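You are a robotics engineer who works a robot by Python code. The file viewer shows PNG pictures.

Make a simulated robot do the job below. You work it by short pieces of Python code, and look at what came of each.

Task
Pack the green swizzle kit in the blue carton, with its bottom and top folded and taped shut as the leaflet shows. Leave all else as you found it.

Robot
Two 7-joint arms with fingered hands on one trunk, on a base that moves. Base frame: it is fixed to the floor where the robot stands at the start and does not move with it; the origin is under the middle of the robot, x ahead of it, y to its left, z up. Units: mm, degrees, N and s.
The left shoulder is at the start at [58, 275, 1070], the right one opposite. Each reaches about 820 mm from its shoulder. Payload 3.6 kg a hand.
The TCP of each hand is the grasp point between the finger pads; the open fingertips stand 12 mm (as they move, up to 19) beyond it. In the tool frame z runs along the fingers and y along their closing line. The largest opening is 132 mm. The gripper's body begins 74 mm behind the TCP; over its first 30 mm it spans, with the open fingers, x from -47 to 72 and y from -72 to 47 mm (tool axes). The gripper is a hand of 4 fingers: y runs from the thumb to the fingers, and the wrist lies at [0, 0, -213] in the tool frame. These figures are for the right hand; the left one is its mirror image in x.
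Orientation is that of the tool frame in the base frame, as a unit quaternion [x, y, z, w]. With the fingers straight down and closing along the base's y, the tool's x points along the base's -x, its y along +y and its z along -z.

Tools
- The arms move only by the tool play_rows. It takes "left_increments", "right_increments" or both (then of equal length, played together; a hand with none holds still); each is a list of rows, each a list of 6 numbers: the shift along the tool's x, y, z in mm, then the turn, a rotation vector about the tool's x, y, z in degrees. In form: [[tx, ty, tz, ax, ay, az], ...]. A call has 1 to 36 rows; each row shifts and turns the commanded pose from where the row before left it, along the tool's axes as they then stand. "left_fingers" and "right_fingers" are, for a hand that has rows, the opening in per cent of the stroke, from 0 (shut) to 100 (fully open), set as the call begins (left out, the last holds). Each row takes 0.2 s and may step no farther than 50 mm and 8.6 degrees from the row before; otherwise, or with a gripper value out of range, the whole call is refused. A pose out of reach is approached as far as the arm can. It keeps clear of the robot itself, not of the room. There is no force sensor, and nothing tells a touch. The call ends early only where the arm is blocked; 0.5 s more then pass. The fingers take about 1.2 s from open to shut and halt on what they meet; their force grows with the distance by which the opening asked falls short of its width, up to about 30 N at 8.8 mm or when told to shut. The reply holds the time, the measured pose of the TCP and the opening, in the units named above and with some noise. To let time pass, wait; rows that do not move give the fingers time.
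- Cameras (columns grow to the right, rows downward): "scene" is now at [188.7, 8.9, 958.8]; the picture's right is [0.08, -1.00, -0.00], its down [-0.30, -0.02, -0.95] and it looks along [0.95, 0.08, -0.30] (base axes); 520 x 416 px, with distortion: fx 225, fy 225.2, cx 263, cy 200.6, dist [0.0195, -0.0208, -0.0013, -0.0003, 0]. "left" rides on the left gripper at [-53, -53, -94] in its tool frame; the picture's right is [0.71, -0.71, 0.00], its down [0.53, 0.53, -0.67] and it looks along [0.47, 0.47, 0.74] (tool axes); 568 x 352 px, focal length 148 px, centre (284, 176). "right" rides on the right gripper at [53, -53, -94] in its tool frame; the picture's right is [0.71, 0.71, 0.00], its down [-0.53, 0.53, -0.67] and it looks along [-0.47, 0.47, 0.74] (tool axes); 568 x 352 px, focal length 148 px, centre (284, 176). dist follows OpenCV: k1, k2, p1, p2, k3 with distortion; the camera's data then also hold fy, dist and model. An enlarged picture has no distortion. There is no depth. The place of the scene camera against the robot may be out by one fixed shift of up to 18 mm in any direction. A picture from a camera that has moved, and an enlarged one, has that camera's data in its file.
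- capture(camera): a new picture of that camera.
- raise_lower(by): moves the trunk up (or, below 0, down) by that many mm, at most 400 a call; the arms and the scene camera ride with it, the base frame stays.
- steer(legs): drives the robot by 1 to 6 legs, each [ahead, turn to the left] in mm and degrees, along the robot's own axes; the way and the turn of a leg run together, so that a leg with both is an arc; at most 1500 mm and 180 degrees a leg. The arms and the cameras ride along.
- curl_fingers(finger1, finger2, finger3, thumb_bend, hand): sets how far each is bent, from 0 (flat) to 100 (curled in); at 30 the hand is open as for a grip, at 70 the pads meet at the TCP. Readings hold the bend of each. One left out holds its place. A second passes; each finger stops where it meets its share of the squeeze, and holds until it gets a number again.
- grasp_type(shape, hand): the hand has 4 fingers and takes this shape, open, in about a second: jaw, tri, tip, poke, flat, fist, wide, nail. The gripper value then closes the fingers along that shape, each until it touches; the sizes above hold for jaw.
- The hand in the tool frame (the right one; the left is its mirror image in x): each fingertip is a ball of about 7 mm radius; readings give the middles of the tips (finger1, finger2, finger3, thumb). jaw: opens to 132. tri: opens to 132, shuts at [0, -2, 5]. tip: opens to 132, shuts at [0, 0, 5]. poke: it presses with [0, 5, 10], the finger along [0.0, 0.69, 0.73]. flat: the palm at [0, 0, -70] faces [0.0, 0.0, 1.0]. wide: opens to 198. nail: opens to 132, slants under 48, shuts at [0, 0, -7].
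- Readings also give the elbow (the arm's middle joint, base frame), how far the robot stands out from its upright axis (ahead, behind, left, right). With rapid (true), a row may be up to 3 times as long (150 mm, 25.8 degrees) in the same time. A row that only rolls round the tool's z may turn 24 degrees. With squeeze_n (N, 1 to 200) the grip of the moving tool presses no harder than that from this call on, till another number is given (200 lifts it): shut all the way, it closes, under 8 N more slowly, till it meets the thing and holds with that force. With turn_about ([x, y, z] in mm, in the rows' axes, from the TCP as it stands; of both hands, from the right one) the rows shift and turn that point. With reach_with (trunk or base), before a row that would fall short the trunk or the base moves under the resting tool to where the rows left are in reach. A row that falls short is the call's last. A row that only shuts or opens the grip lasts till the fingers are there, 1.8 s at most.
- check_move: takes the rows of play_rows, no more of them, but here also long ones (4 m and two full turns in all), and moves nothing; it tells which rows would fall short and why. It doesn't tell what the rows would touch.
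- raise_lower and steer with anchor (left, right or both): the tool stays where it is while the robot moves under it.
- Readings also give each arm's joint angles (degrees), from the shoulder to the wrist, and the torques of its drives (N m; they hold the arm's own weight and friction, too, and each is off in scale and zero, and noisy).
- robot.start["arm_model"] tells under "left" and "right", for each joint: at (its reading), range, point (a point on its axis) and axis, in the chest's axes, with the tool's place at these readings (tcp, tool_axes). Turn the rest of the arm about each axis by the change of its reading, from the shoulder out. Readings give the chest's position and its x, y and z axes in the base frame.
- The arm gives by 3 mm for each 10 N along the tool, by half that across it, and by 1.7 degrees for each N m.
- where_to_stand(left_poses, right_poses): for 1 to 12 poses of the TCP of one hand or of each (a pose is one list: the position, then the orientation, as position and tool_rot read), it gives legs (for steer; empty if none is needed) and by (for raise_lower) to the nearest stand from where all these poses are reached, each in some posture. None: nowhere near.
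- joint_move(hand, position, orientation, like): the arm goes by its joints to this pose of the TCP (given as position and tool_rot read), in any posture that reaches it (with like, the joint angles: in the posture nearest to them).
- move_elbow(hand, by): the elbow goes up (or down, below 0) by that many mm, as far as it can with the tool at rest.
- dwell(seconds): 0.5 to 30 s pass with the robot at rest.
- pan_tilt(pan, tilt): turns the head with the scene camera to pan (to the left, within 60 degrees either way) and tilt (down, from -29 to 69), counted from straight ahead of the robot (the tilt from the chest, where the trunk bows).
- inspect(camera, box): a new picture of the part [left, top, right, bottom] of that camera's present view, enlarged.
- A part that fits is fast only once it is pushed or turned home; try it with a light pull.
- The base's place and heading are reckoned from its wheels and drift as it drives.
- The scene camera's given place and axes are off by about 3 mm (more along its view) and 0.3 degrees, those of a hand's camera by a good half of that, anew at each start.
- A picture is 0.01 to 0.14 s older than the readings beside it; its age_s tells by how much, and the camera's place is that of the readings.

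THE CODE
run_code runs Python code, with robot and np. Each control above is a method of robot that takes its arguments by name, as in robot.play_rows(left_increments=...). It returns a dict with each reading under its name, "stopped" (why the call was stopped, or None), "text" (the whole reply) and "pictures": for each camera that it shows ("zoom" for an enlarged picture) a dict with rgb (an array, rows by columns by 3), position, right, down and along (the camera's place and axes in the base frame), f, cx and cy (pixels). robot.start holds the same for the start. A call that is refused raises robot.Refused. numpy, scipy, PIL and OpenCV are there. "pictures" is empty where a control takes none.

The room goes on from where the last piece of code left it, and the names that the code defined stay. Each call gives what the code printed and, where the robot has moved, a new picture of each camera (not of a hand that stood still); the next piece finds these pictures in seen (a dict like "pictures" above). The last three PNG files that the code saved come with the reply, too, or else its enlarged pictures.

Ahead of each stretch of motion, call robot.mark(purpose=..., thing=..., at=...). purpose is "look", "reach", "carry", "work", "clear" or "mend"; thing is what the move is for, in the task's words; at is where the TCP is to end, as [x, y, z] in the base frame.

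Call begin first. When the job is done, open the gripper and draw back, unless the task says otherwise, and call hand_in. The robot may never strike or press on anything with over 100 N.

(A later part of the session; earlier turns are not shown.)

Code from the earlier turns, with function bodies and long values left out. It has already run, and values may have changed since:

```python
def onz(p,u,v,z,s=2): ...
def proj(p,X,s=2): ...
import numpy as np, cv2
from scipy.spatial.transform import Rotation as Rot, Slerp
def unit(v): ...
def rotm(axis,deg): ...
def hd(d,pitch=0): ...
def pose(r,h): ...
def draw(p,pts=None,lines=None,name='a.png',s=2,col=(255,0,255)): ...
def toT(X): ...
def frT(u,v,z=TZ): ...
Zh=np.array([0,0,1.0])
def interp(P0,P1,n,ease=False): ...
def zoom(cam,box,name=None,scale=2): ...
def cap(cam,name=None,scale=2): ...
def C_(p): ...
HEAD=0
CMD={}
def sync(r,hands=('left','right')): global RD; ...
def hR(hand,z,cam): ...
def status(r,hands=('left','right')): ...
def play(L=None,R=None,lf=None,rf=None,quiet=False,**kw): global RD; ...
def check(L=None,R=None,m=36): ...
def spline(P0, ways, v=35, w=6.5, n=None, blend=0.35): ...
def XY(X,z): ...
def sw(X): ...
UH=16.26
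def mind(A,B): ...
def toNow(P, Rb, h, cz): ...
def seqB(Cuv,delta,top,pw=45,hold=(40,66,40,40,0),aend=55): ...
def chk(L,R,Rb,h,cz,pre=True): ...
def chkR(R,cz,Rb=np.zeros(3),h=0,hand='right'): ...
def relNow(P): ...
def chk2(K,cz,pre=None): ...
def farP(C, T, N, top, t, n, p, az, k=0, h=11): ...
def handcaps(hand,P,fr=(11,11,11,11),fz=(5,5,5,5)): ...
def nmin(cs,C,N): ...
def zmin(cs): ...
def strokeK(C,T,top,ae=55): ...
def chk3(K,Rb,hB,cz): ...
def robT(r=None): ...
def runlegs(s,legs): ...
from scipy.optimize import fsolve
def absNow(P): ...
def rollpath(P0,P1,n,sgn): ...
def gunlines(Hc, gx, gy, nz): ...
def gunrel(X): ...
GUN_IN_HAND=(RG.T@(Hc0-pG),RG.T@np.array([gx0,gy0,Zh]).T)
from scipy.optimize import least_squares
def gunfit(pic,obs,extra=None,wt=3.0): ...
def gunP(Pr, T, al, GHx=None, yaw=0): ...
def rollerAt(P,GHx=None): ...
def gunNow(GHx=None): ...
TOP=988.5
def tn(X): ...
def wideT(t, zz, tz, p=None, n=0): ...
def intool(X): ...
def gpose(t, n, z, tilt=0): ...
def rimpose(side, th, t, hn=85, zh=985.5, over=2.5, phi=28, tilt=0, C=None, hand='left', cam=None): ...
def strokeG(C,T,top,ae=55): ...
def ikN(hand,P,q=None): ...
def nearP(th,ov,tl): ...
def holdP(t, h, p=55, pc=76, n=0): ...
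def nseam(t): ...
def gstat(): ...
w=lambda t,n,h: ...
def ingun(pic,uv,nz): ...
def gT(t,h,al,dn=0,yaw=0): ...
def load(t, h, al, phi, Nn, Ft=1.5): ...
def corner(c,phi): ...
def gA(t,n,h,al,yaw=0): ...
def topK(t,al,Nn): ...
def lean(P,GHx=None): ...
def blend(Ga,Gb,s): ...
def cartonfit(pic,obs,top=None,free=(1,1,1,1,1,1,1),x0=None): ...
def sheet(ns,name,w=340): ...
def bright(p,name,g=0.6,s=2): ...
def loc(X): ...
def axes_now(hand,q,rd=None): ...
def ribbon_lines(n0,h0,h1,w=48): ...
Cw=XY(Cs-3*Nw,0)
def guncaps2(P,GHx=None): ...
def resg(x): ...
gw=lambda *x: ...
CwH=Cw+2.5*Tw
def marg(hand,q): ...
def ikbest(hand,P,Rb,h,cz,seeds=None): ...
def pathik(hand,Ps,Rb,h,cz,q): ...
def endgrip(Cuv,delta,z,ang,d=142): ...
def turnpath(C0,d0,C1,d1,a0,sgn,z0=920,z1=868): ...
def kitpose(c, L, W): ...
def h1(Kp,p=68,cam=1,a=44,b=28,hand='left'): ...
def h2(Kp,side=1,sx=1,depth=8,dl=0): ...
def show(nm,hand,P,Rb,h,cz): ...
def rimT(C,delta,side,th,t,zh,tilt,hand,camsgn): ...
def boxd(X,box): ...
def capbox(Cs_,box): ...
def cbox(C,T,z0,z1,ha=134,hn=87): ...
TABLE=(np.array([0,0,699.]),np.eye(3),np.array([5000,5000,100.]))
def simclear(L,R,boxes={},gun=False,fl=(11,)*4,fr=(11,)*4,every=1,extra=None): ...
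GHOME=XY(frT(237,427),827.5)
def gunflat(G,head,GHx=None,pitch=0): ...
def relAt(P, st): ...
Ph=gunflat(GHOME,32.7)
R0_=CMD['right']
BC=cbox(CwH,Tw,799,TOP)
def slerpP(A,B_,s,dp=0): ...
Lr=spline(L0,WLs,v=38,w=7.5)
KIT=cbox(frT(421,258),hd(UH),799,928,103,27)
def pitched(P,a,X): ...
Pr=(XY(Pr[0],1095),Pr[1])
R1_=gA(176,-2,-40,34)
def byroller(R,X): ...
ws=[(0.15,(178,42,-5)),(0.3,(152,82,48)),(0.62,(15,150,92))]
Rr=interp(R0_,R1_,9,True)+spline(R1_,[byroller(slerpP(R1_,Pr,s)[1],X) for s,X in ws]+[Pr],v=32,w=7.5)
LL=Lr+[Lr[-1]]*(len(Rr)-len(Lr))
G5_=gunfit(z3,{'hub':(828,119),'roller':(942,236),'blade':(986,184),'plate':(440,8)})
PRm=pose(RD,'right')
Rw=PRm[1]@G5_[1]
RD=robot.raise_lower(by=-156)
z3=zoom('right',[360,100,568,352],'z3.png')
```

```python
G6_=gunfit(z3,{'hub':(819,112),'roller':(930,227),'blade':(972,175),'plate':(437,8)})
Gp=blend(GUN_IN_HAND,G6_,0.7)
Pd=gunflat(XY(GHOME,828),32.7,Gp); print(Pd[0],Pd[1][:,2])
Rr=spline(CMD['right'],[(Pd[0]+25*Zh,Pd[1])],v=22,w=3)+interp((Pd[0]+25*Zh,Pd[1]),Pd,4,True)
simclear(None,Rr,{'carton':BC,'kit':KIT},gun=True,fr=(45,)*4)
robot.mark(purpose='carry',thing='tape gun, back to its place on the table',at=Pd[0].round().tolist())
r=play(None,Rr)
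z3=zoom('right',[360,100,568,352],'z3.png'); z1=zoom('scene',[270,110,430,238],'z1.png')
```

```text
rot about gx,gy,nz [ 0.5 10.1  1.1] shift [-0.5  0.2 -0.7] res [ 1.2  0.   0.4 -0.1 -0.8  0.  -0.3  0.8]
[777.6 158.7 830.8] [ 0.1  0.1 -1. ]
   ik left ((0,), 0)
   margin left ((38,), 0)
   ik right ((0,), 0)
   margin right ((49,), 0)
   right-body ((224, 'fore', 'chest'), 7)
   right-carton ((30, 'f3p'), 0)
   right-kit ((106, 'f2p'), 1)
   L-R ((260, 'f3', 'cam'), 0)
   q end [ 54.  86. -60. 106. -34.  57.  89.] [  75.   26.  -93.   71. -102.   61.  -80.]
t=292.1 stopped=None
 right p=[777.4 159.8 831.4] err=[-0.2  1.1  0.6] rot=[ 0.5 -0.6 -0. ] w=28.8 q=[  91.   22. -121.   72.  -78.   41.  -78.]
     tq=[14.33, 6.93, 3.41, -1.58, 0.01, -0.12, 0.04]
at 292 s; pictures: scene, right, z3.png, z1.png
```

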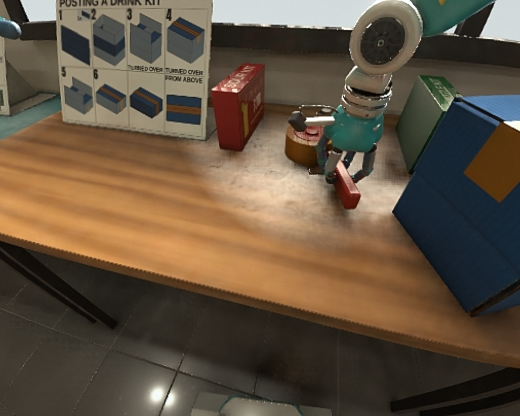

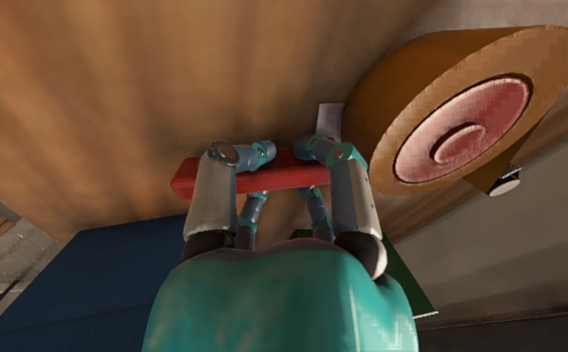

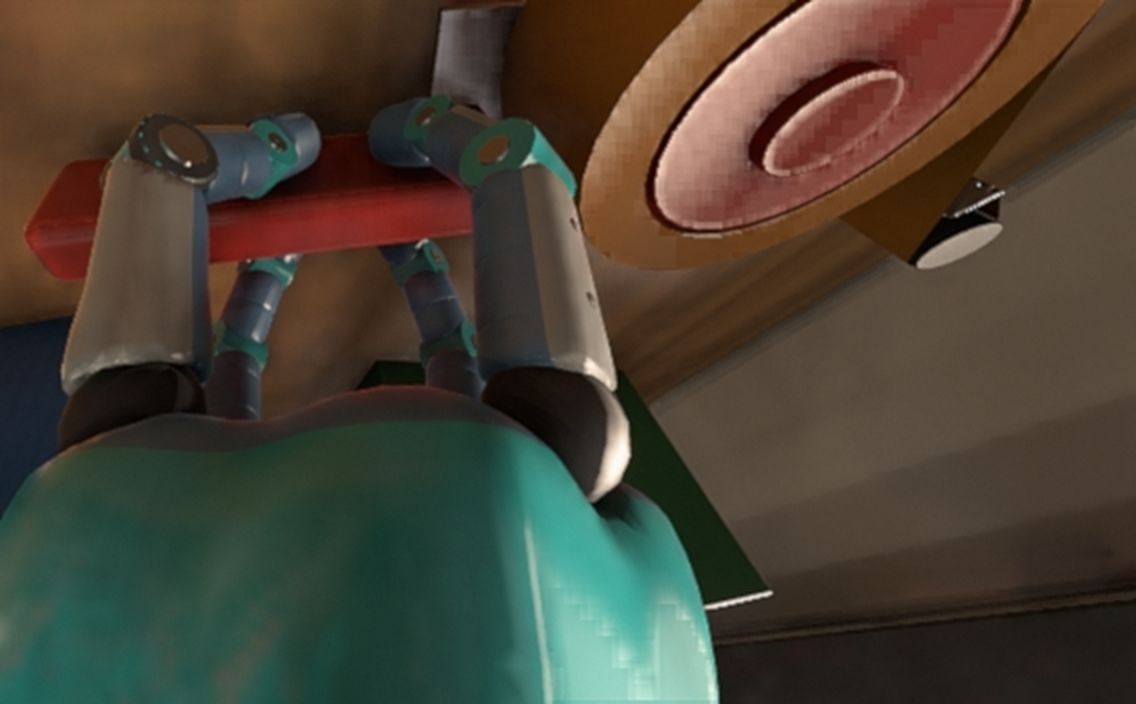

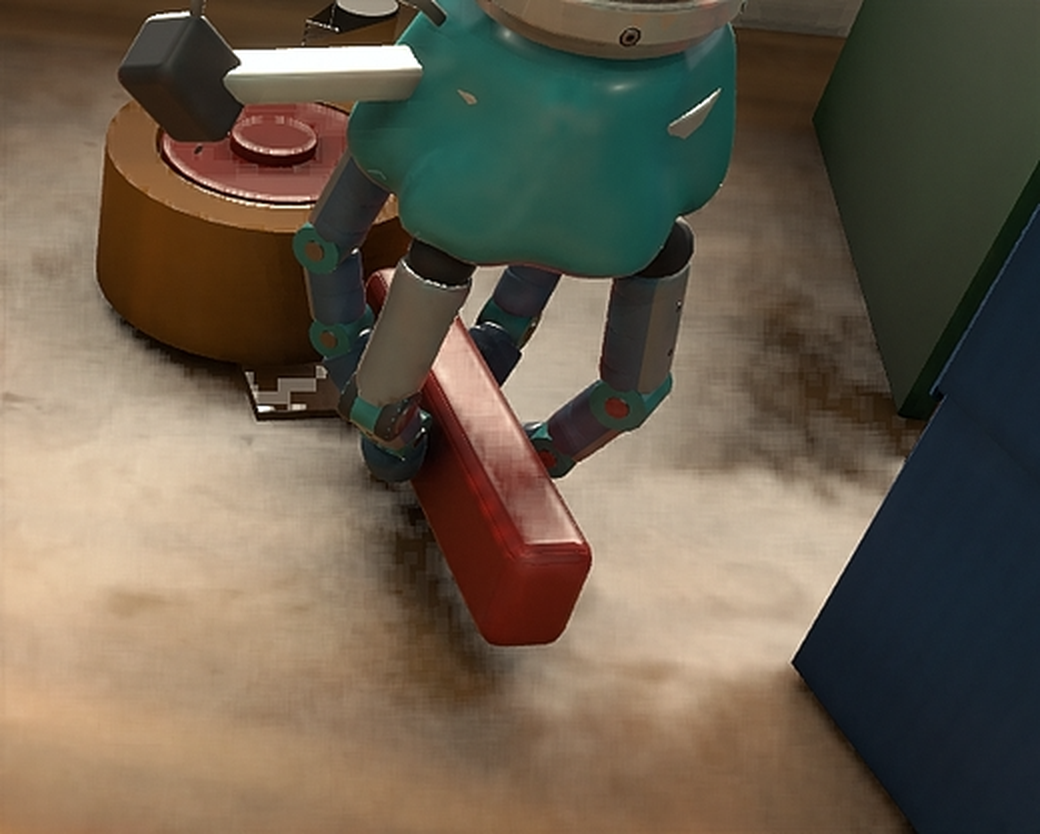

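```python
def park(hand,X,pitch=35,ang=-122):
    z=hd(-90 if hand=='left' else 90)*np.cos(np.radians(pitch))-Zh*np.sin(np.radians(pitch))
    c=unit(np.cos(np.radians(ang))*hd(0)+np.sin(np.radians(ang))*unit(Zh-z*(Zh@z)))
    return absNow((np.array(X,float),hR(hand,z,c)))
Pk=park('right',(440,-250,1090),40)
P0=CMD['right']; Pu=(P0[0]+90*Zh,P0[1]); Pu2=(P0[0]+200*Zh+10*hd(UH+90),P0[1])
print(np.degrees(Rot.from_matrix(P0[1].T@Pk[1]).as_rotvec()))
Rr=[P0]*3+spline(P0,[Pu,slerpP(Pu2,Pk,0.2,25*Zh),slerpP(Pu2,Pk,0.6,25*Zh),Pk],v=35,w=8)
print(len(Rr)); simclear(None,Rr,{'carton':BC,'kit':KIT},fr=(35,)*4); check(None,Rr)
```

```text
[ -27.1   56.4 -125.1]
24
   ik left ((0,), 0)
   margin left ((38,), 0)
   ik right ((-21,), 17)
   margin right ((2,), 17)
   right-body ((181, 'cam', 'head'), 11)
   right-carton ((26, 'f3p'), 6)
   right-kit ((110, 'f2p'), 0)
   L-R ((257, 'f2', 'cam'), 5)
   q end [ 56.  86. -61. 106. -33.  57.  88.] [ 116.   70. -145.   99. -162.  -51. -134.]
right hand would fall short: row 18, 19, 20, 21, 22, 23, 24 (row 18: joint 7 at its end (1 is at the shoulder); short by 8.0 mm and 6.0 degrees; another posture of the arm reaches the last pose; with reach_with the robot looks for a place from which the rows are in reach) (24 rows)
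at 292 s; pictures: scene
```

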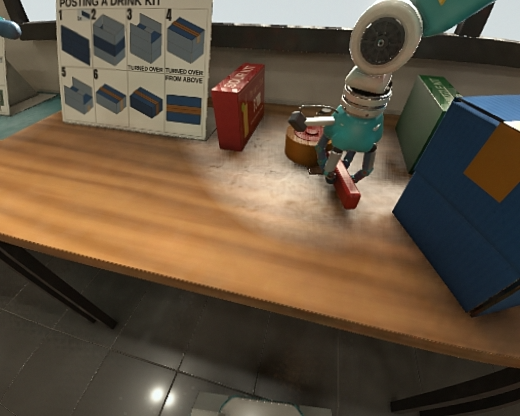

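```python
Ls,Rs=turnpath((160,187),107,(135,208),103,0,-1,z0=913,z1=874)
for hand,Ps,q in (('right',Rs,[34,50,-52,49,-18,93,-70]),('left',Ls,[32,35,-57,82,-25,42,-60])):
    qs,e=pathik(hand,Ps,(-285,220),14,1228,q); print(hand,round(e),round(min(marg(hand,x) for x in qs)),qs[0].round(),qs[-1].round())
Pk=park('right',(440,-250,1090),40,0); Pl=park('left',(420,260,1085),35,0)
Rr=[P0]*3+spline(P0,[Pu,slerpP(Pu2,Pk,0.2,25*Zh),slerpP(Pu2,Pk,0.6,25*Zh),Pk],v=35,w=8)
Lr=[CMD['left']]*3+interp(CMD['left'],Pl,len(Rr)-3,False)
print(len(Rr),np.degrees(Rot.from_matrix(Pl[1]@CMD['left'][1].T).magnitude())); simclear(Lr,Rr,{'carton':BC,'kit':KIT},fr=(35,)*4,fl=(35,)*4); ok=check(Lr,Rr)
```

```text
right 0 22 [ 34.  50. -54.  48. -17.  93. -76.] [ 38.  55. -80.  58.   5.  81.  88.]
left 0 50 [ 31.  34. -55.  82. -28.  43. -67.] [ 47.  38. -88.  71.  13.  52.  83.]
21 122.30282465879195
   ik left ((0,), 0)
   margin left ((38,), 0)
   left-body ((269, 'f2p', 'chest'), 9)
   left-carton ((436, 'f3'), 11)
   left-kit ((532, 'f4'), 20)
   ik right ((0,), 0)
   margin right ((40,), 9)
   right-body ((224, 'fore', 'chest'), 0)
   right-carton ((30, 'f3p'), 6)
   right-kit ((109, 'f2p'), 4)
   L-R ((247, 'f3', 'cam'), 5)
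   q end [ 46.  79. -45. 104. -43.  63. -26.] [ 63.  81. -63. 101. -41.  60. -26.]
every row is in reach (21 rows)
at 292 s; pictures: scene
```

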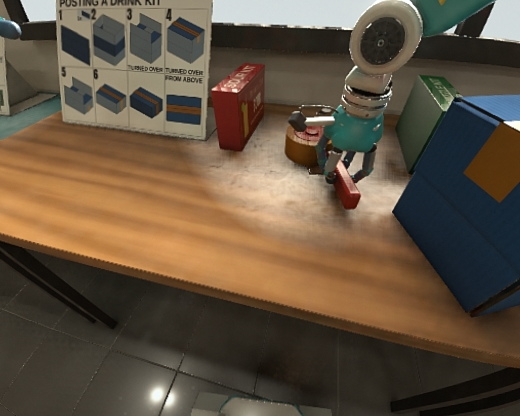

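```python
robot.mark(purpose='clear',thing='tape gun',at=Pk[0].round().tolist())
r=play(Lr,Rr,rf=41)
ps=cap('scene','s.png'); zg=zoom('scene',[270,110,430,238],'z1.png')
```

```text
t=297.6 stopped=None
 left p=[ 544.   455.8 1084.6] err=[-1.3  0.6 -0.4] rot=[ 0.1 -0.4 -0.4] w=54.3 q=[ 35.  71. -27. 103. -53.  71. -19.]
     tq=[10.08, 10.34, 4.65, 1.19, 0.45, -0.21, 0.04]
 right p=[ 762.3   -5.7 1089. ] err=[-0.7  0.7 -1. ] rot=[-0.   0.2 -0. ] w=54.8 q=[  97.   82. -110.  102.  -18.   50.  -45.]
     tq=[9.86, 2.36, 4.69, -1.83, 0.2, 0.08, 0.03]
at 298 s; pictures: scene, right, left, s.png, z1.png
```

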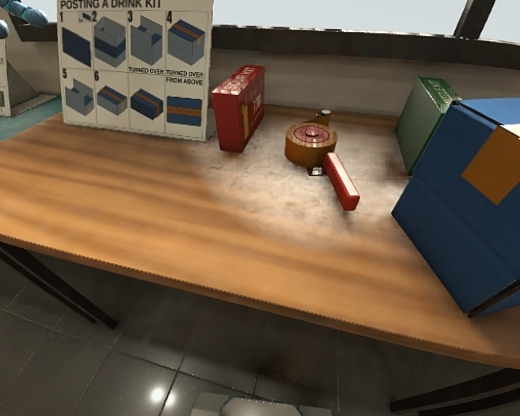

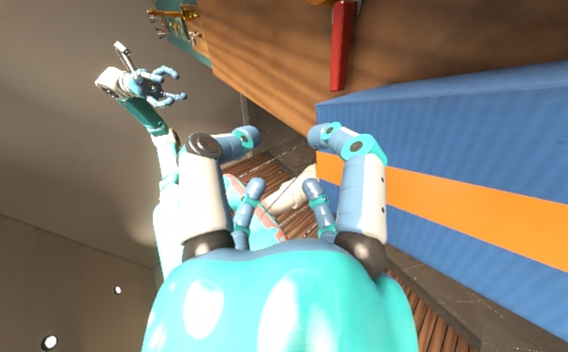

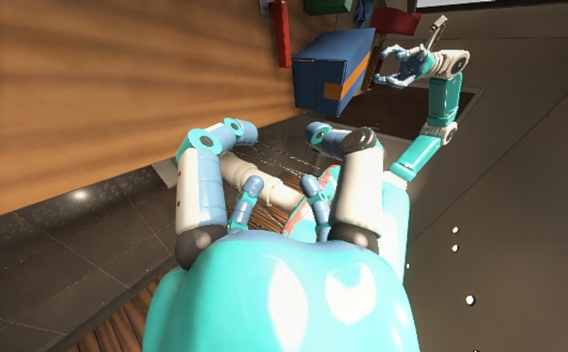

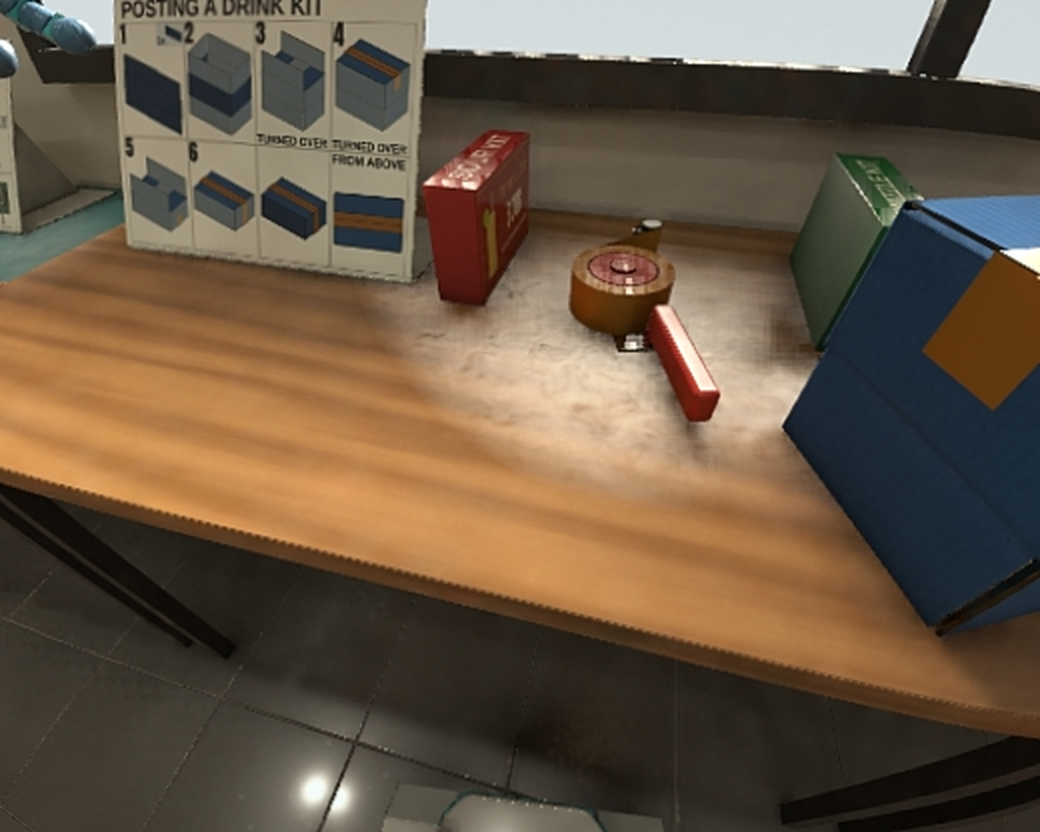

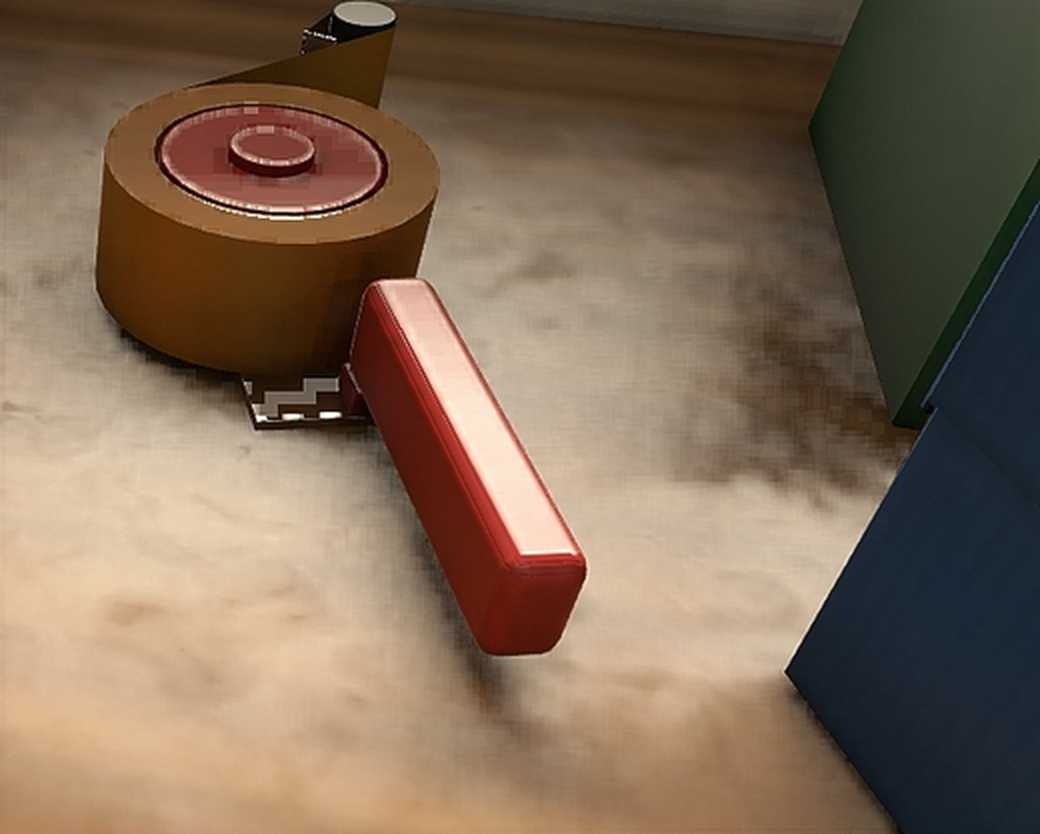

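```python
def runlegs2(s,legs,off=50):
    c=np.array(s,float); c[:2]+=off*hd(s[2])[:2]; c=runlegs(c,legs); c[:2]-=off*hd(c[2])[:2]; return c
s0=robT(); tgt=np.array([-285,220,14.])
mk=lambda x:[[-110,53],[x[0],0],[x[1],tgt[2]-s0[2]-53]]
x=fsolve(lambda x:(runlegs2(s0,mk(x))-tgt)[:2],[-300,250]); legs=[[round(float(a),1),round(float(b),1)] for a,b in mk(x)]
print(legs,[runlegs2(s0,legs[:i]).round() for i in (1,2,3)])
robot.mark(purpose='reach',thing='blue carton, to turn it over',at=XY(frT(190,50),915).round().tolist())
RD=robot.steer(legs=legs); print(RD['stopped'],robT(RD)); sync(RD); status(RD)
ps=cap('scene','s.png')
```

```text
[[-110.0, 53.0], [-509.4, 0.0], [428.8, -45.7]] [array([-339.,  378.,   60.]), array([-596.,  -62.,   60.]), array([-285.,  220.,   14.])]
None [-290.9  249.5   14.4]
t=305.9 stopped=None
 left p=[ 540.3  272.  1084.7] err=[0. 0. 0.] rot=[0. 0. 0.] w=54.3 q=[ 35.  71. -27. 103. -53.  70. -18.]
     tq=[9.82, 9.77, 5.28, 1.38, 0.34, -0.22, 0.06]
 right p=[ 818.3 -156.2 1088.1] err=[0. 0. 0.] rot=[0. 0. 0.] w=54.8 q=[  97.   82. -110.  102.  -18.   50.  -45.]
     tq=[9.33, 3.81, 5.05, -1.51, 0.23, 0.09, -0.02]
at 306 s; pictures: scene, right, left, s.png
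```

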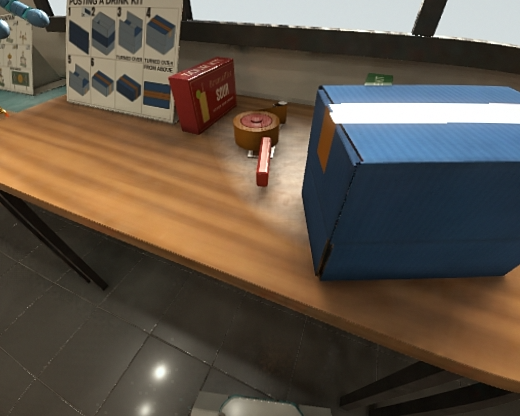

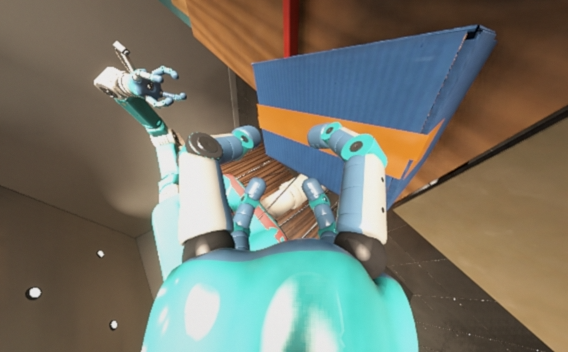

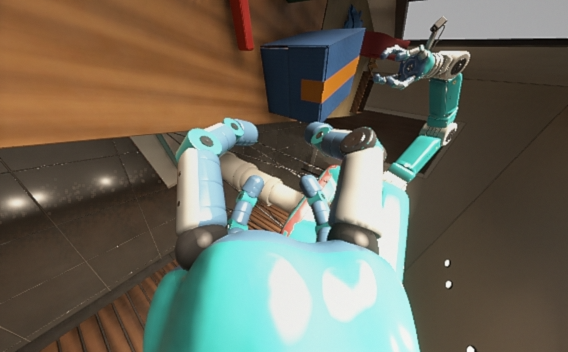

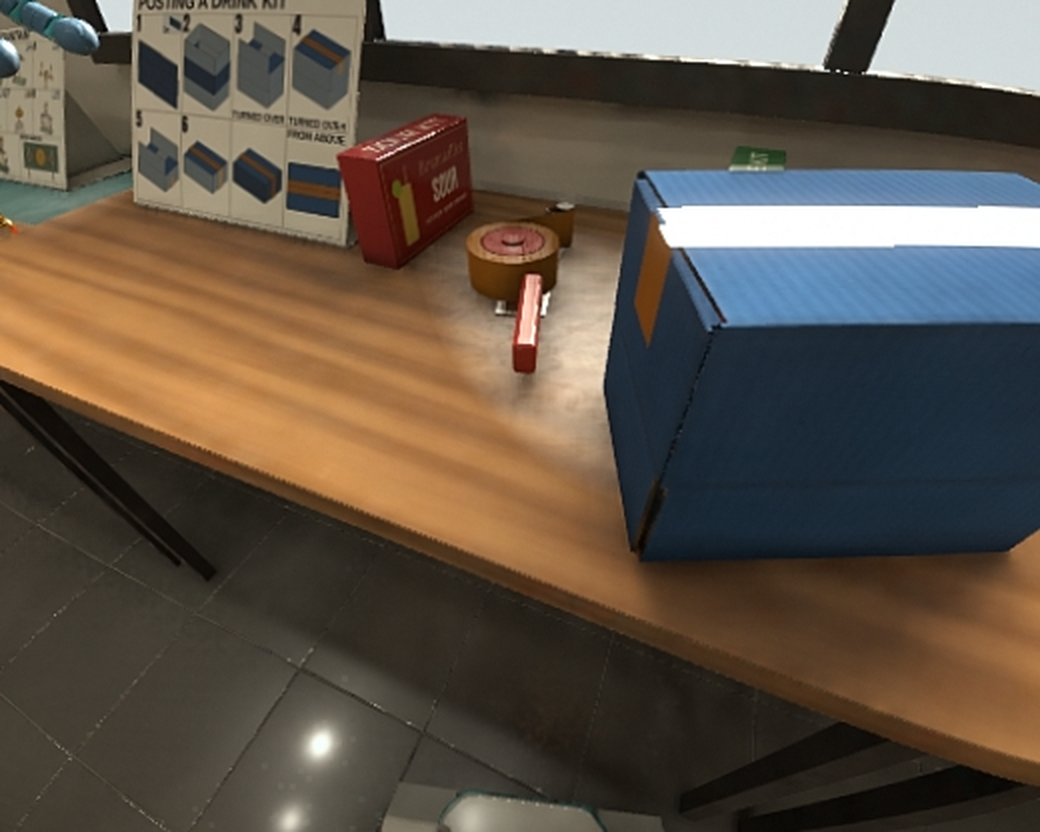

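```python
robot.mark(purpose='look',thing='blue carton',at=pose(RD,'right')[0].round().tolist())
RD=robot.pan_tilt(pan=-16,tilt=30); print(HEAD,RD['robot x, y, heading'],RD['chest position'])
zs=zoom('scene',[130,100,400,316],'zs.png'); zl=zoom('left',[235,10,395,130],'zl.png'); zr=zoom('right',[230,10,530,230],'zr.png')
```

```text
0 [307.4, -167.9, 30.7] [313.6, -165.8, 1229.9]
at 307 s; pictures: scene, zs.png, zl.png, zr.png
```

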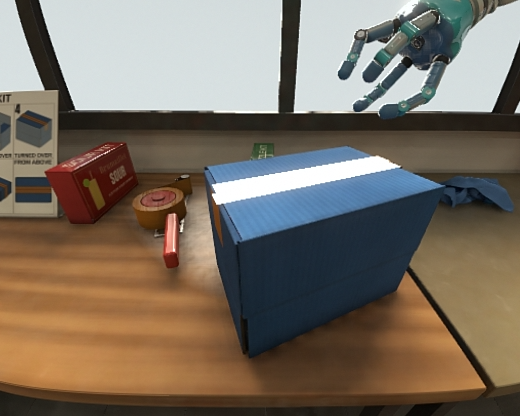

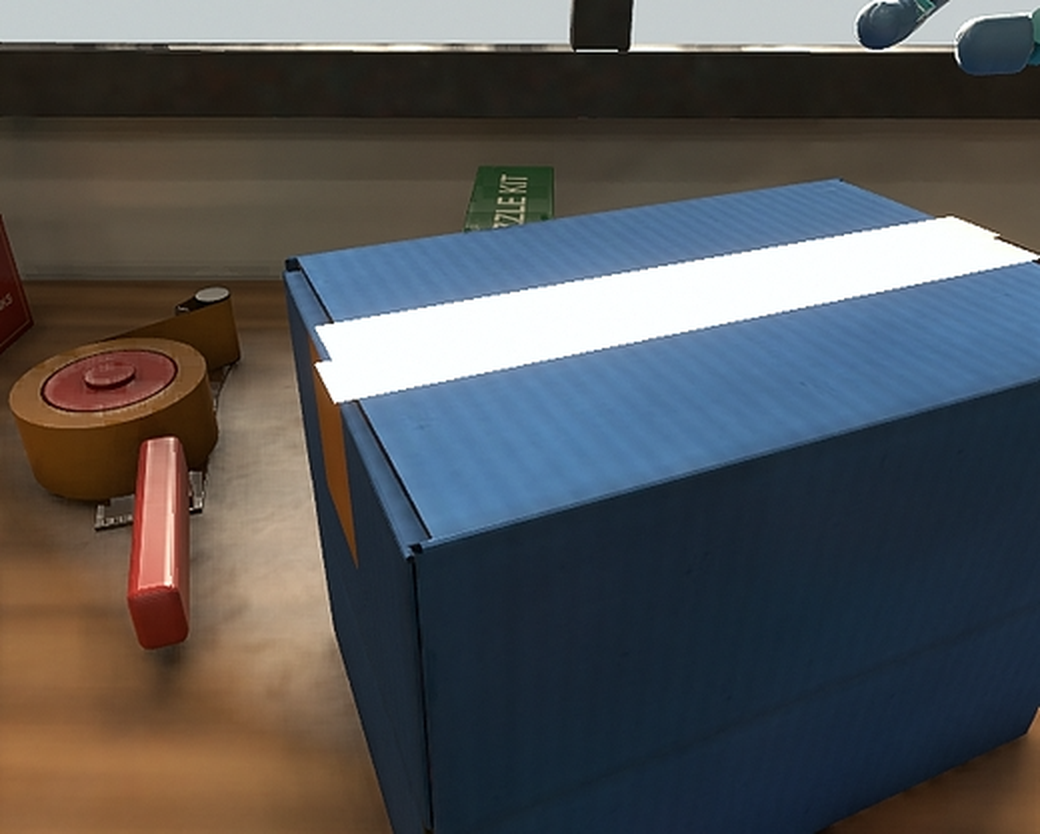

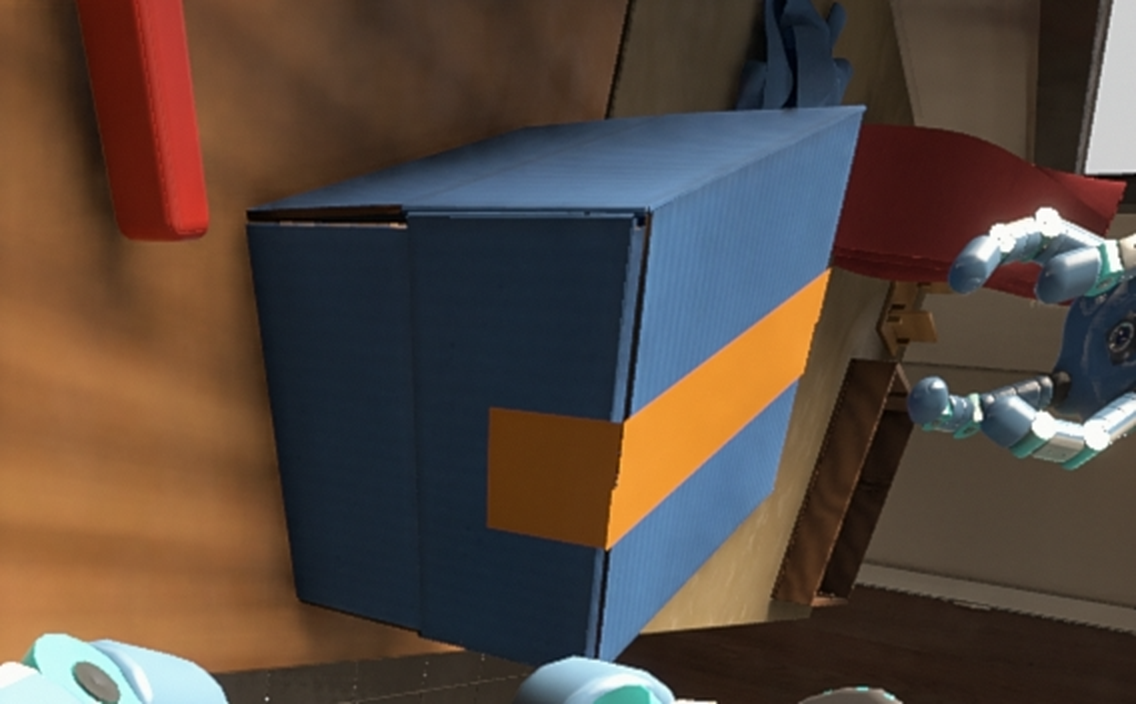

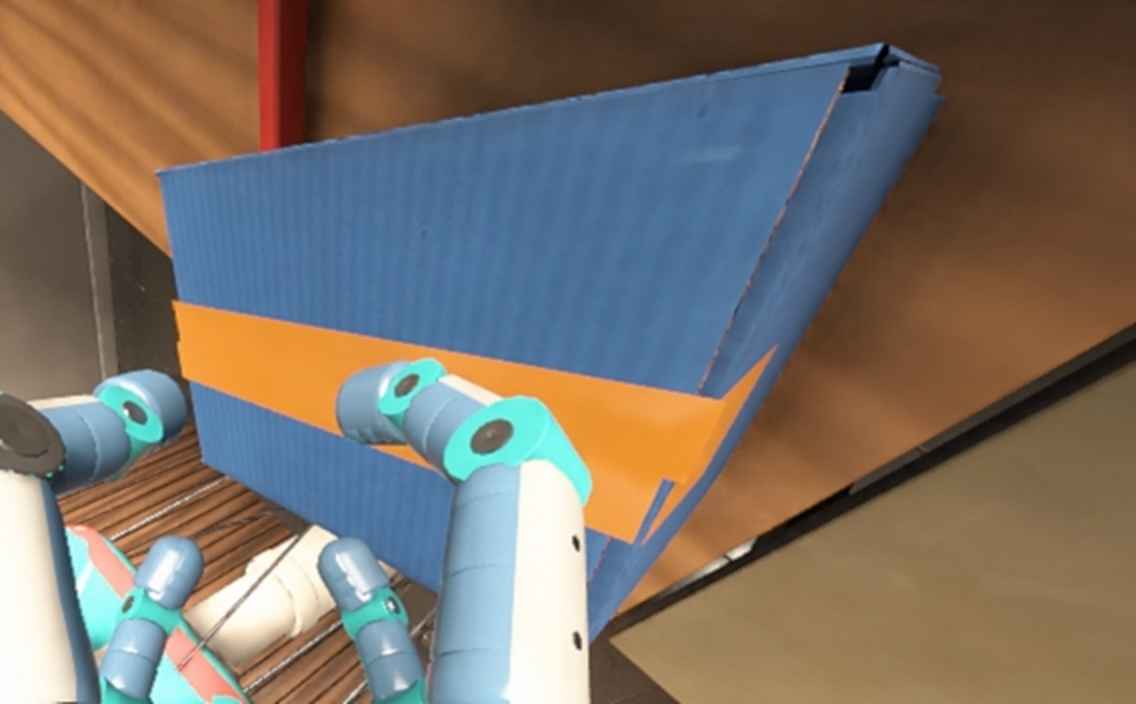

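```python
HEAD=RD['robot x, y, heading'][2]
a=dict(zs); b=dict(zs); b['heading']=HEAD; print(np.array(C_(a)['position'])-zs['position'],np.array(C_(b)['position'])-zs['position']); zs['heading']=HEAD
def fitbox(pic,obs,zfree=False,sh0=None):
    pc=C_(pic)
    def pts(x):
        T=hd(x[2]); N=hd(x[2]-90+x[3]); return lambda t,n,z: XY(np.array([x[0],x[1],0])+t*T+n*N,z+x[4])
    def res(x):
        f=pts(x); e=[]
        for q,uv in obs: e+=list(proj(pc,f(*q))[0]-uv)
        return np.r_[e,x[3]*1.0,x[4]*(0.3 if zfree else 100)]
    s=least_squares(res,[Cw[0],Cw[1],123,0,0]); x=s.x
    print('centre',x[:2].round(1),'table',toT(np.array([x[0],x[1],0]))[:2].round(1),'T head',x[2].round(1),'(table %.1f)'%(x[2]-UH),'shear',x[3].round(1),'dz',x[4].round(1),'res',s.fun[:-2].round(0))
    return x
for zf in (False,True):
    xl=fitbox(zl,[((132,83,799),(247,224)),((132,-83,799),(298,598)),((129,86.5,TOP),(650,210)),((-129,86.5,TOP),(864,107)),((-129,-86.5,TOP),(773,493)),((129,86.5,799),(247,211))],zf)
    xr=fitbox(zr,[((129,86.5,TOP),(158,172)),((-129,86.5,TOP-2),(883,45)),((129,-86.5,TOP),(203,462)),((-132,83,799),(945,97))],zf)
    xs=fitbox(zs,[((129,-86.5,TOP),(425,543)),((129,86.5,TOP),(298,256)),((-129,86.5,TOP),(840,179)),((-129,-86.5,799),(1022,736))],zf)
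print(toT(CwH))
```

```text
[  5.  -10.2 -14.6] [  9.2  -5.  -14.6]
centre [ 763.3 -105.3] table [164.  182.2] T head 128.3 (table 112.0) shear -1.3 dz -0.0 res [-6. -2. -2.  2. 10.  3.  7.  4.  6. -3. -3. -0.]
centre [ 767.8 -106.2] table [168.2 180.1] T head 128.4 (table 112.2) shear -1.1 dz -0.0 res [-4.  1. -5.  4. -1. -0. 11. -8.]
centre [ 767.9 -100.9] table [169.8 185.1] T head 128.9 (table 112.7) shear -3.2 dz -0.0 res [-2.  2. -3. -1.  3. -5.  5. -5.]
centre [ 766.7 -111. ] table [165.7 175.8] T head 128.5 (table 112.2) shear -2.3 dz -5.2 res [-3. -2. -3. -2.  4.  3. -0.  4.  1. -6.  0. -0.]
centre [ 767.3 -105.4] table [167.9 181. ] T head 128.5 (table 112.2) shear -1.6 dz -2.2 res [-0.  1. -5.  4.  1. -2. 10. -8.]
centre [ 770.9 -100.2] table [172.8 185. ] T head 128.2 (table 112.0) shear -2.4 dz -3.3 res [-1. -0. -1.  3.  1.  1.  2. -4.]
[159.8 186.6   0. ]
at 307 s; pictures: none, as the robot has not moved
```

```python
zc=zoom('scene',[400,300,520,416],'zc.png'); pc=C_(zc); ps=cap('scene'); 
draw(pc,lines=[[frT(0,300,799),frT(0,0,799),frT(300,0,799)]],name='zc.png')
print(toT(onz(C_(zs),108,372,856)),toT(onz(C_(zs),212,295,853)),toT(np.array([864.1,229.2,0])),toT(np.array([983.8,233.1,0])))
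def cframeP(C,head,z,roll):
    T=hd(head); N=hd(head-90); Rm=np.array([T,np.cross(Zh,T),Zh]).T   # x along T, y towards the robot
    return (XY(C,z),rotm(T,roll)@Rm)
F0=cframeP(np.array([767,-105.5,0]),128.4,913,0)
def grips(F,d):
    Nw=hd(126.9); N=hd(36.9); out=[]
    for hand,sg in (('left',1),('right',-1)):
        p=F0[0]+sg*d*F0[1][:,0]; R=hR(hand,-sg*Nw,N); M=F[1]@F0[1].T
        out.append((F[0]+M@(p-F0[0]),M@R))
    return out
print('cam after +90',(rotm(hd(128.4),90)@hd(36.9)).round(2))
GL_,GR_=grips(F0,168)
L0,R0_=CMD['left'],CMD['right']
Lr=spline(L0,[slerpP(L0,GL_,0.6,35*F0[1][:,0]+15*Zh),GL_],v=25,w=6)
Rr=spline(R0_,[slerpP(R0_,GR_,0.45,-70*F0[1][:,0]+50*Zh),GR_],v=25,w=6)
n=max(len(Lr),len(Rr)); Lr=spline(L0,[slerpP(L0,GL_,0.6,35*F0[1][:,0]+15*Zh),GL_],n=n); Rr=spline(R0_,[slerpP(R0_,GR_,0.45,-70*F0[1][:,0]+50*Zh),GR_],n=n)
BC=cbox(F0[0],F0[1][:,0],799,TOP); GUNB=cbox(frT(320,455),hd(32.7),799,857,160,65)
print(n); simclear(Lr,Rr,{'carton':BC,'table':TABLE,'gun':GUNB},fl=(34,)*4,fr=(34,)*4); check(Lr,Rr)
```

```text
[353.1 488.7 856. ] [470.4 460.3 853. ] [354.5 475.1   0. ] [470.5 445.4   0. ]
cam after +90 [ 0. -0. -1.]
13
   ik left ((0,), 0)
   margin left ((37,), 2)
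   left-body ((189, 'f3p', 'head'), 10)
   left-carton ((18, 'f1'), 12)
   left-table ((56, 'wrist'), 12)
   left-gun ((32, 'cam'), 12)
   ik right ((-2,), 12)
   margin right ((2,), 12)
   right-body ((254, 'fore', 'chest'), 12)
   right-carton ((18, 'f2'), 12)
   right-table ((56, 'wrist'), 12)
   right-gun ((308, 'f1'), 12)
   L-R ((306, 'f1', 'f1'), 12)
   q end [ 25.  27. -50.  85. -42.  37. -59.] [ 47.  41. -80.  16.   0. 113. -84.]
every row is in reach (13 rows)
at 307 s; pictures: scene, zc.png
```

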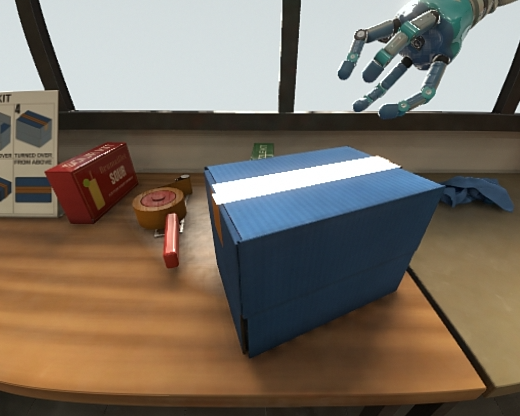

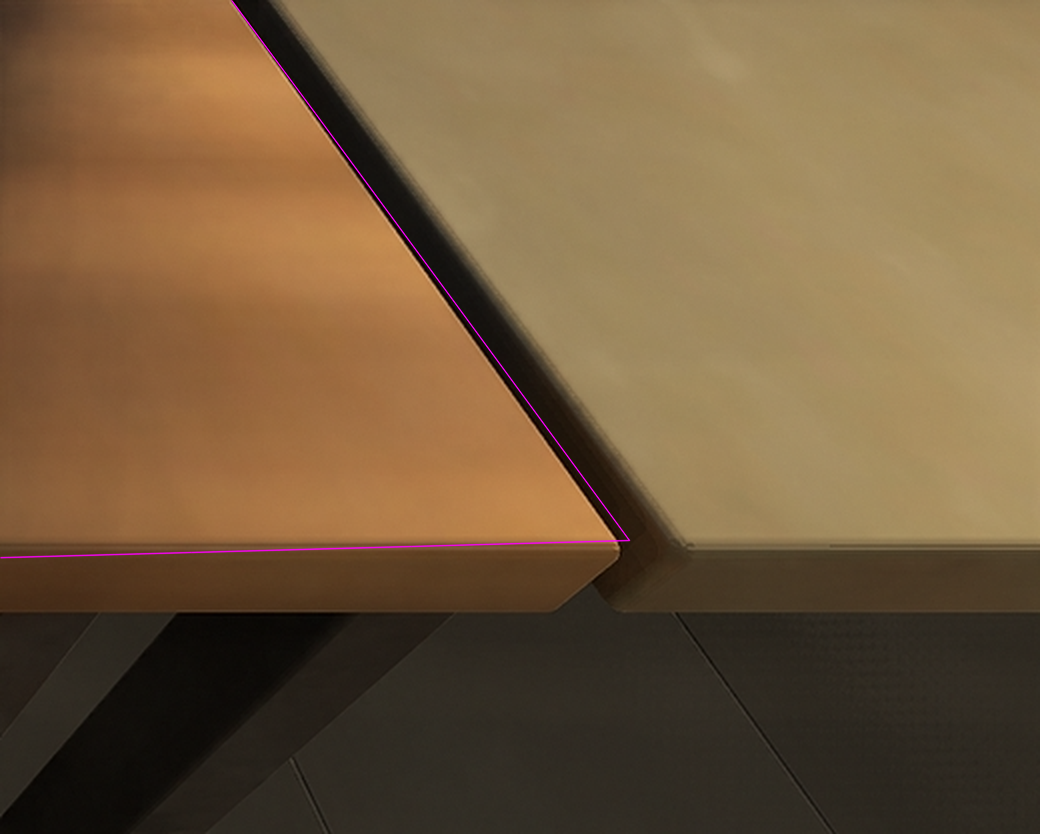

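```python
print(frT(300,0),UH); UH_old=UH
_c0=frT(0,0).copy(); UH=UH_old+1.4; _c0[:2]+=2*hd(UH+90)[:2]
def frT(u,v,z=800.): return XY(_c0+u*hd(UH)+v*hd(UH+90),z)
def toT(X): d=np.array(X,float)-_c0; return np.array([d@hd(UH),d@hd(UH+90),X[2]])
print(robT(),toT(onz(C_(zs),108,372,856)))
C1=frT(137,208); hd1=UH+103.5
def turnF(z1=875.5):
    C0=np.array([767,-105.5,0]); K=[]
    for s,z,k in [(0,935,0),(0.15,965,0.06),(0.4,980,0.25),(0.7,980,0.5),(0.9,975,0.7),(1,950,0.9),(1,905,1),(1,z1,1)]:
        K.append(cframeP(C0*(1-s)+C1*s,128.4*(1-s)+hd1*s,z,180*k))
    return K
x,y,h=RD['robot x, y, heading']
for cz in (1230,1180):
    for hand,i,q in (('left',0,[25,27,-50,85,-42,37,-59]),('right',1,[40,50,-60,40,-10,100,-80])):
        Ps=[grips(F0,162)[i],grips(F0,140)[i]]+[grips(F,140)[i] for F in turnF()]+[grips(turnF()[-1],165)[i]]
        qs,e=pathik(hand,Ps,(x,y),h,cz,q); print(cz,hand,round(e),'j4',qs[:,3].round(),'j6',qs[:,5].round(),'j7',qs[[0,-1],6].round())
```

```text
[ 944.8 -242.2  800. ] 16.26
[-284.9  254.8   13. ] [364.9 477.9 856. ]
1230 left 0 j4 [84. 82. 87. 92. 94. 94. 94. 91. 82. 75. 76.] j6 [37. 35. 32. 29. 28. 29. 31. 34. 39. 43. 45.] j7 [-60.  81.]
1230 right 3 j4 [15. 28. 39. 55. 67. 74. 77. 74. 63. 54. 48.] j6 [113. 105. 100.  91.  84.  79.  77.  78.  82.  86.  91.] j7 [-84.  90.]
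1180 left 0 j4 [ 94.  92.  96. 100. 102. 103. 102.  99.  92.  87.  88.] j6 [30. 28. 25. 23. 22. 24. 25. 29. 33. 36. 39.] j7 [-51.  81.]
1180 right 0 j4 [42. 50. 55. 66. 75. 82. 85. 83. 75. 68. 64.] j6 [102.  96.  94.  87.  81.  76.  74.  74.  77.  80.  84.] j7 [-75.  93.]
at 307 s; pictures: none, as the robot has not moved
```

```python
up=lambda P,d:(P[0]+d*Zh,P[1])
GL_,GR_=[up(P,50) for P in grips(F0,166)]
L0,R0_=CMD['left'],CMD['right']; n=12
Lr=spline(L0,[slerpP(L0,GL_,0.6,30*F0[1][:,0]+5*Zh),GL_],n=n); Rr=spline(R0_,[slerpP(R0_,GR_,0.45,-55*F0[1][:,0]+35*Zh),GR_],n=n)
simclear(Lr,Rr,{'carton':BC},fl=(34,)*4,fr=(34,)*4)
if check(Lr,Rr):
    robot.mark(purpose='reach',thing='blue carton, by its end walls',at=grips(F0,140)[1][0].round().tolist())
    r=play(Lr,Rr)
    RD=robot.raise_lower(by=-50); sync(RD); status(RD)
    for hand,P in zip(('left','right'),grips(F0,166)): print(hand,(F0[1].T@(pose(RD,hand)[0]-F0[0])).round(1))
    pl=cap('left','l.png'); pr=cap('right','r.png')
```

```text
ik left ((0,), 0)
   margin left ((35,), 3)
   left-body ((174, 'f3p', 'head'), 10)
   left-carton ((16, 'f1'), 11)
   ik right ((0,), 0)
   margin right ((13,), 11)
   right-body ((279, 'fore', 'chest'), 11)
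   right-carton ((16, 'f2'), 11)
   L-R ((302, 'f1', 'f1'), 11)
   q end [ 28.  31. -51.  95. -45.  31. -49.] [ 43.  55. -66.  42.  -7. 102. -76.]
every row is in reach (12 rows)
t=310.0 stopped=None
 left p=[663.7  24.6 963.8] err=[-0.2  0.   0.8] rot=[-0.4  0.  -0.1] w=54.3 q=[ 21.  24. -40.  94. -62.  40. -39.]
     tq=[9.93, 3.02, 2.81, 4.78, 0.35, 0.0, 0.06]
 right p=[ 868.5 -233.4  961.9] err=[-1.6  2.2 -1.1] rot=[ 0.2  0.  -0.3] w=54.8 q=[ 54.  56. -96.  43.  14. 102. -86.]
     tq=[10.4, 12.39, 2.85, -1.91, 0.4, 0.39, 0.0]
t=311.3 stopped=None
 left p=[663.6  25.  913.8] err=[0. 0. 0.] rot=[0. 0. 0.] w=54.3 q=[ 24.  27. -43.  96. -58.  36. -41.]
     tq=[9.36, 2.23, 2.73, 4.58, 0.44, 0.23, 0.02]
 right p=[ 869.  -233.5  913.7] err=[0. 0. 0.] rot=[0. 0. 0.] w=54.8 q=[ 39.  54. -53.  45. -16. 101. -72.]
     tq=[9.62, 13.98, 3.39, 0.57, 0.49, 0.17, -0.03]
left [166.5  -0.    0.8]
right [-163.7   -0.4    0.7]
at 311 s; pictures: scene, right, left, l.png, r.png
```

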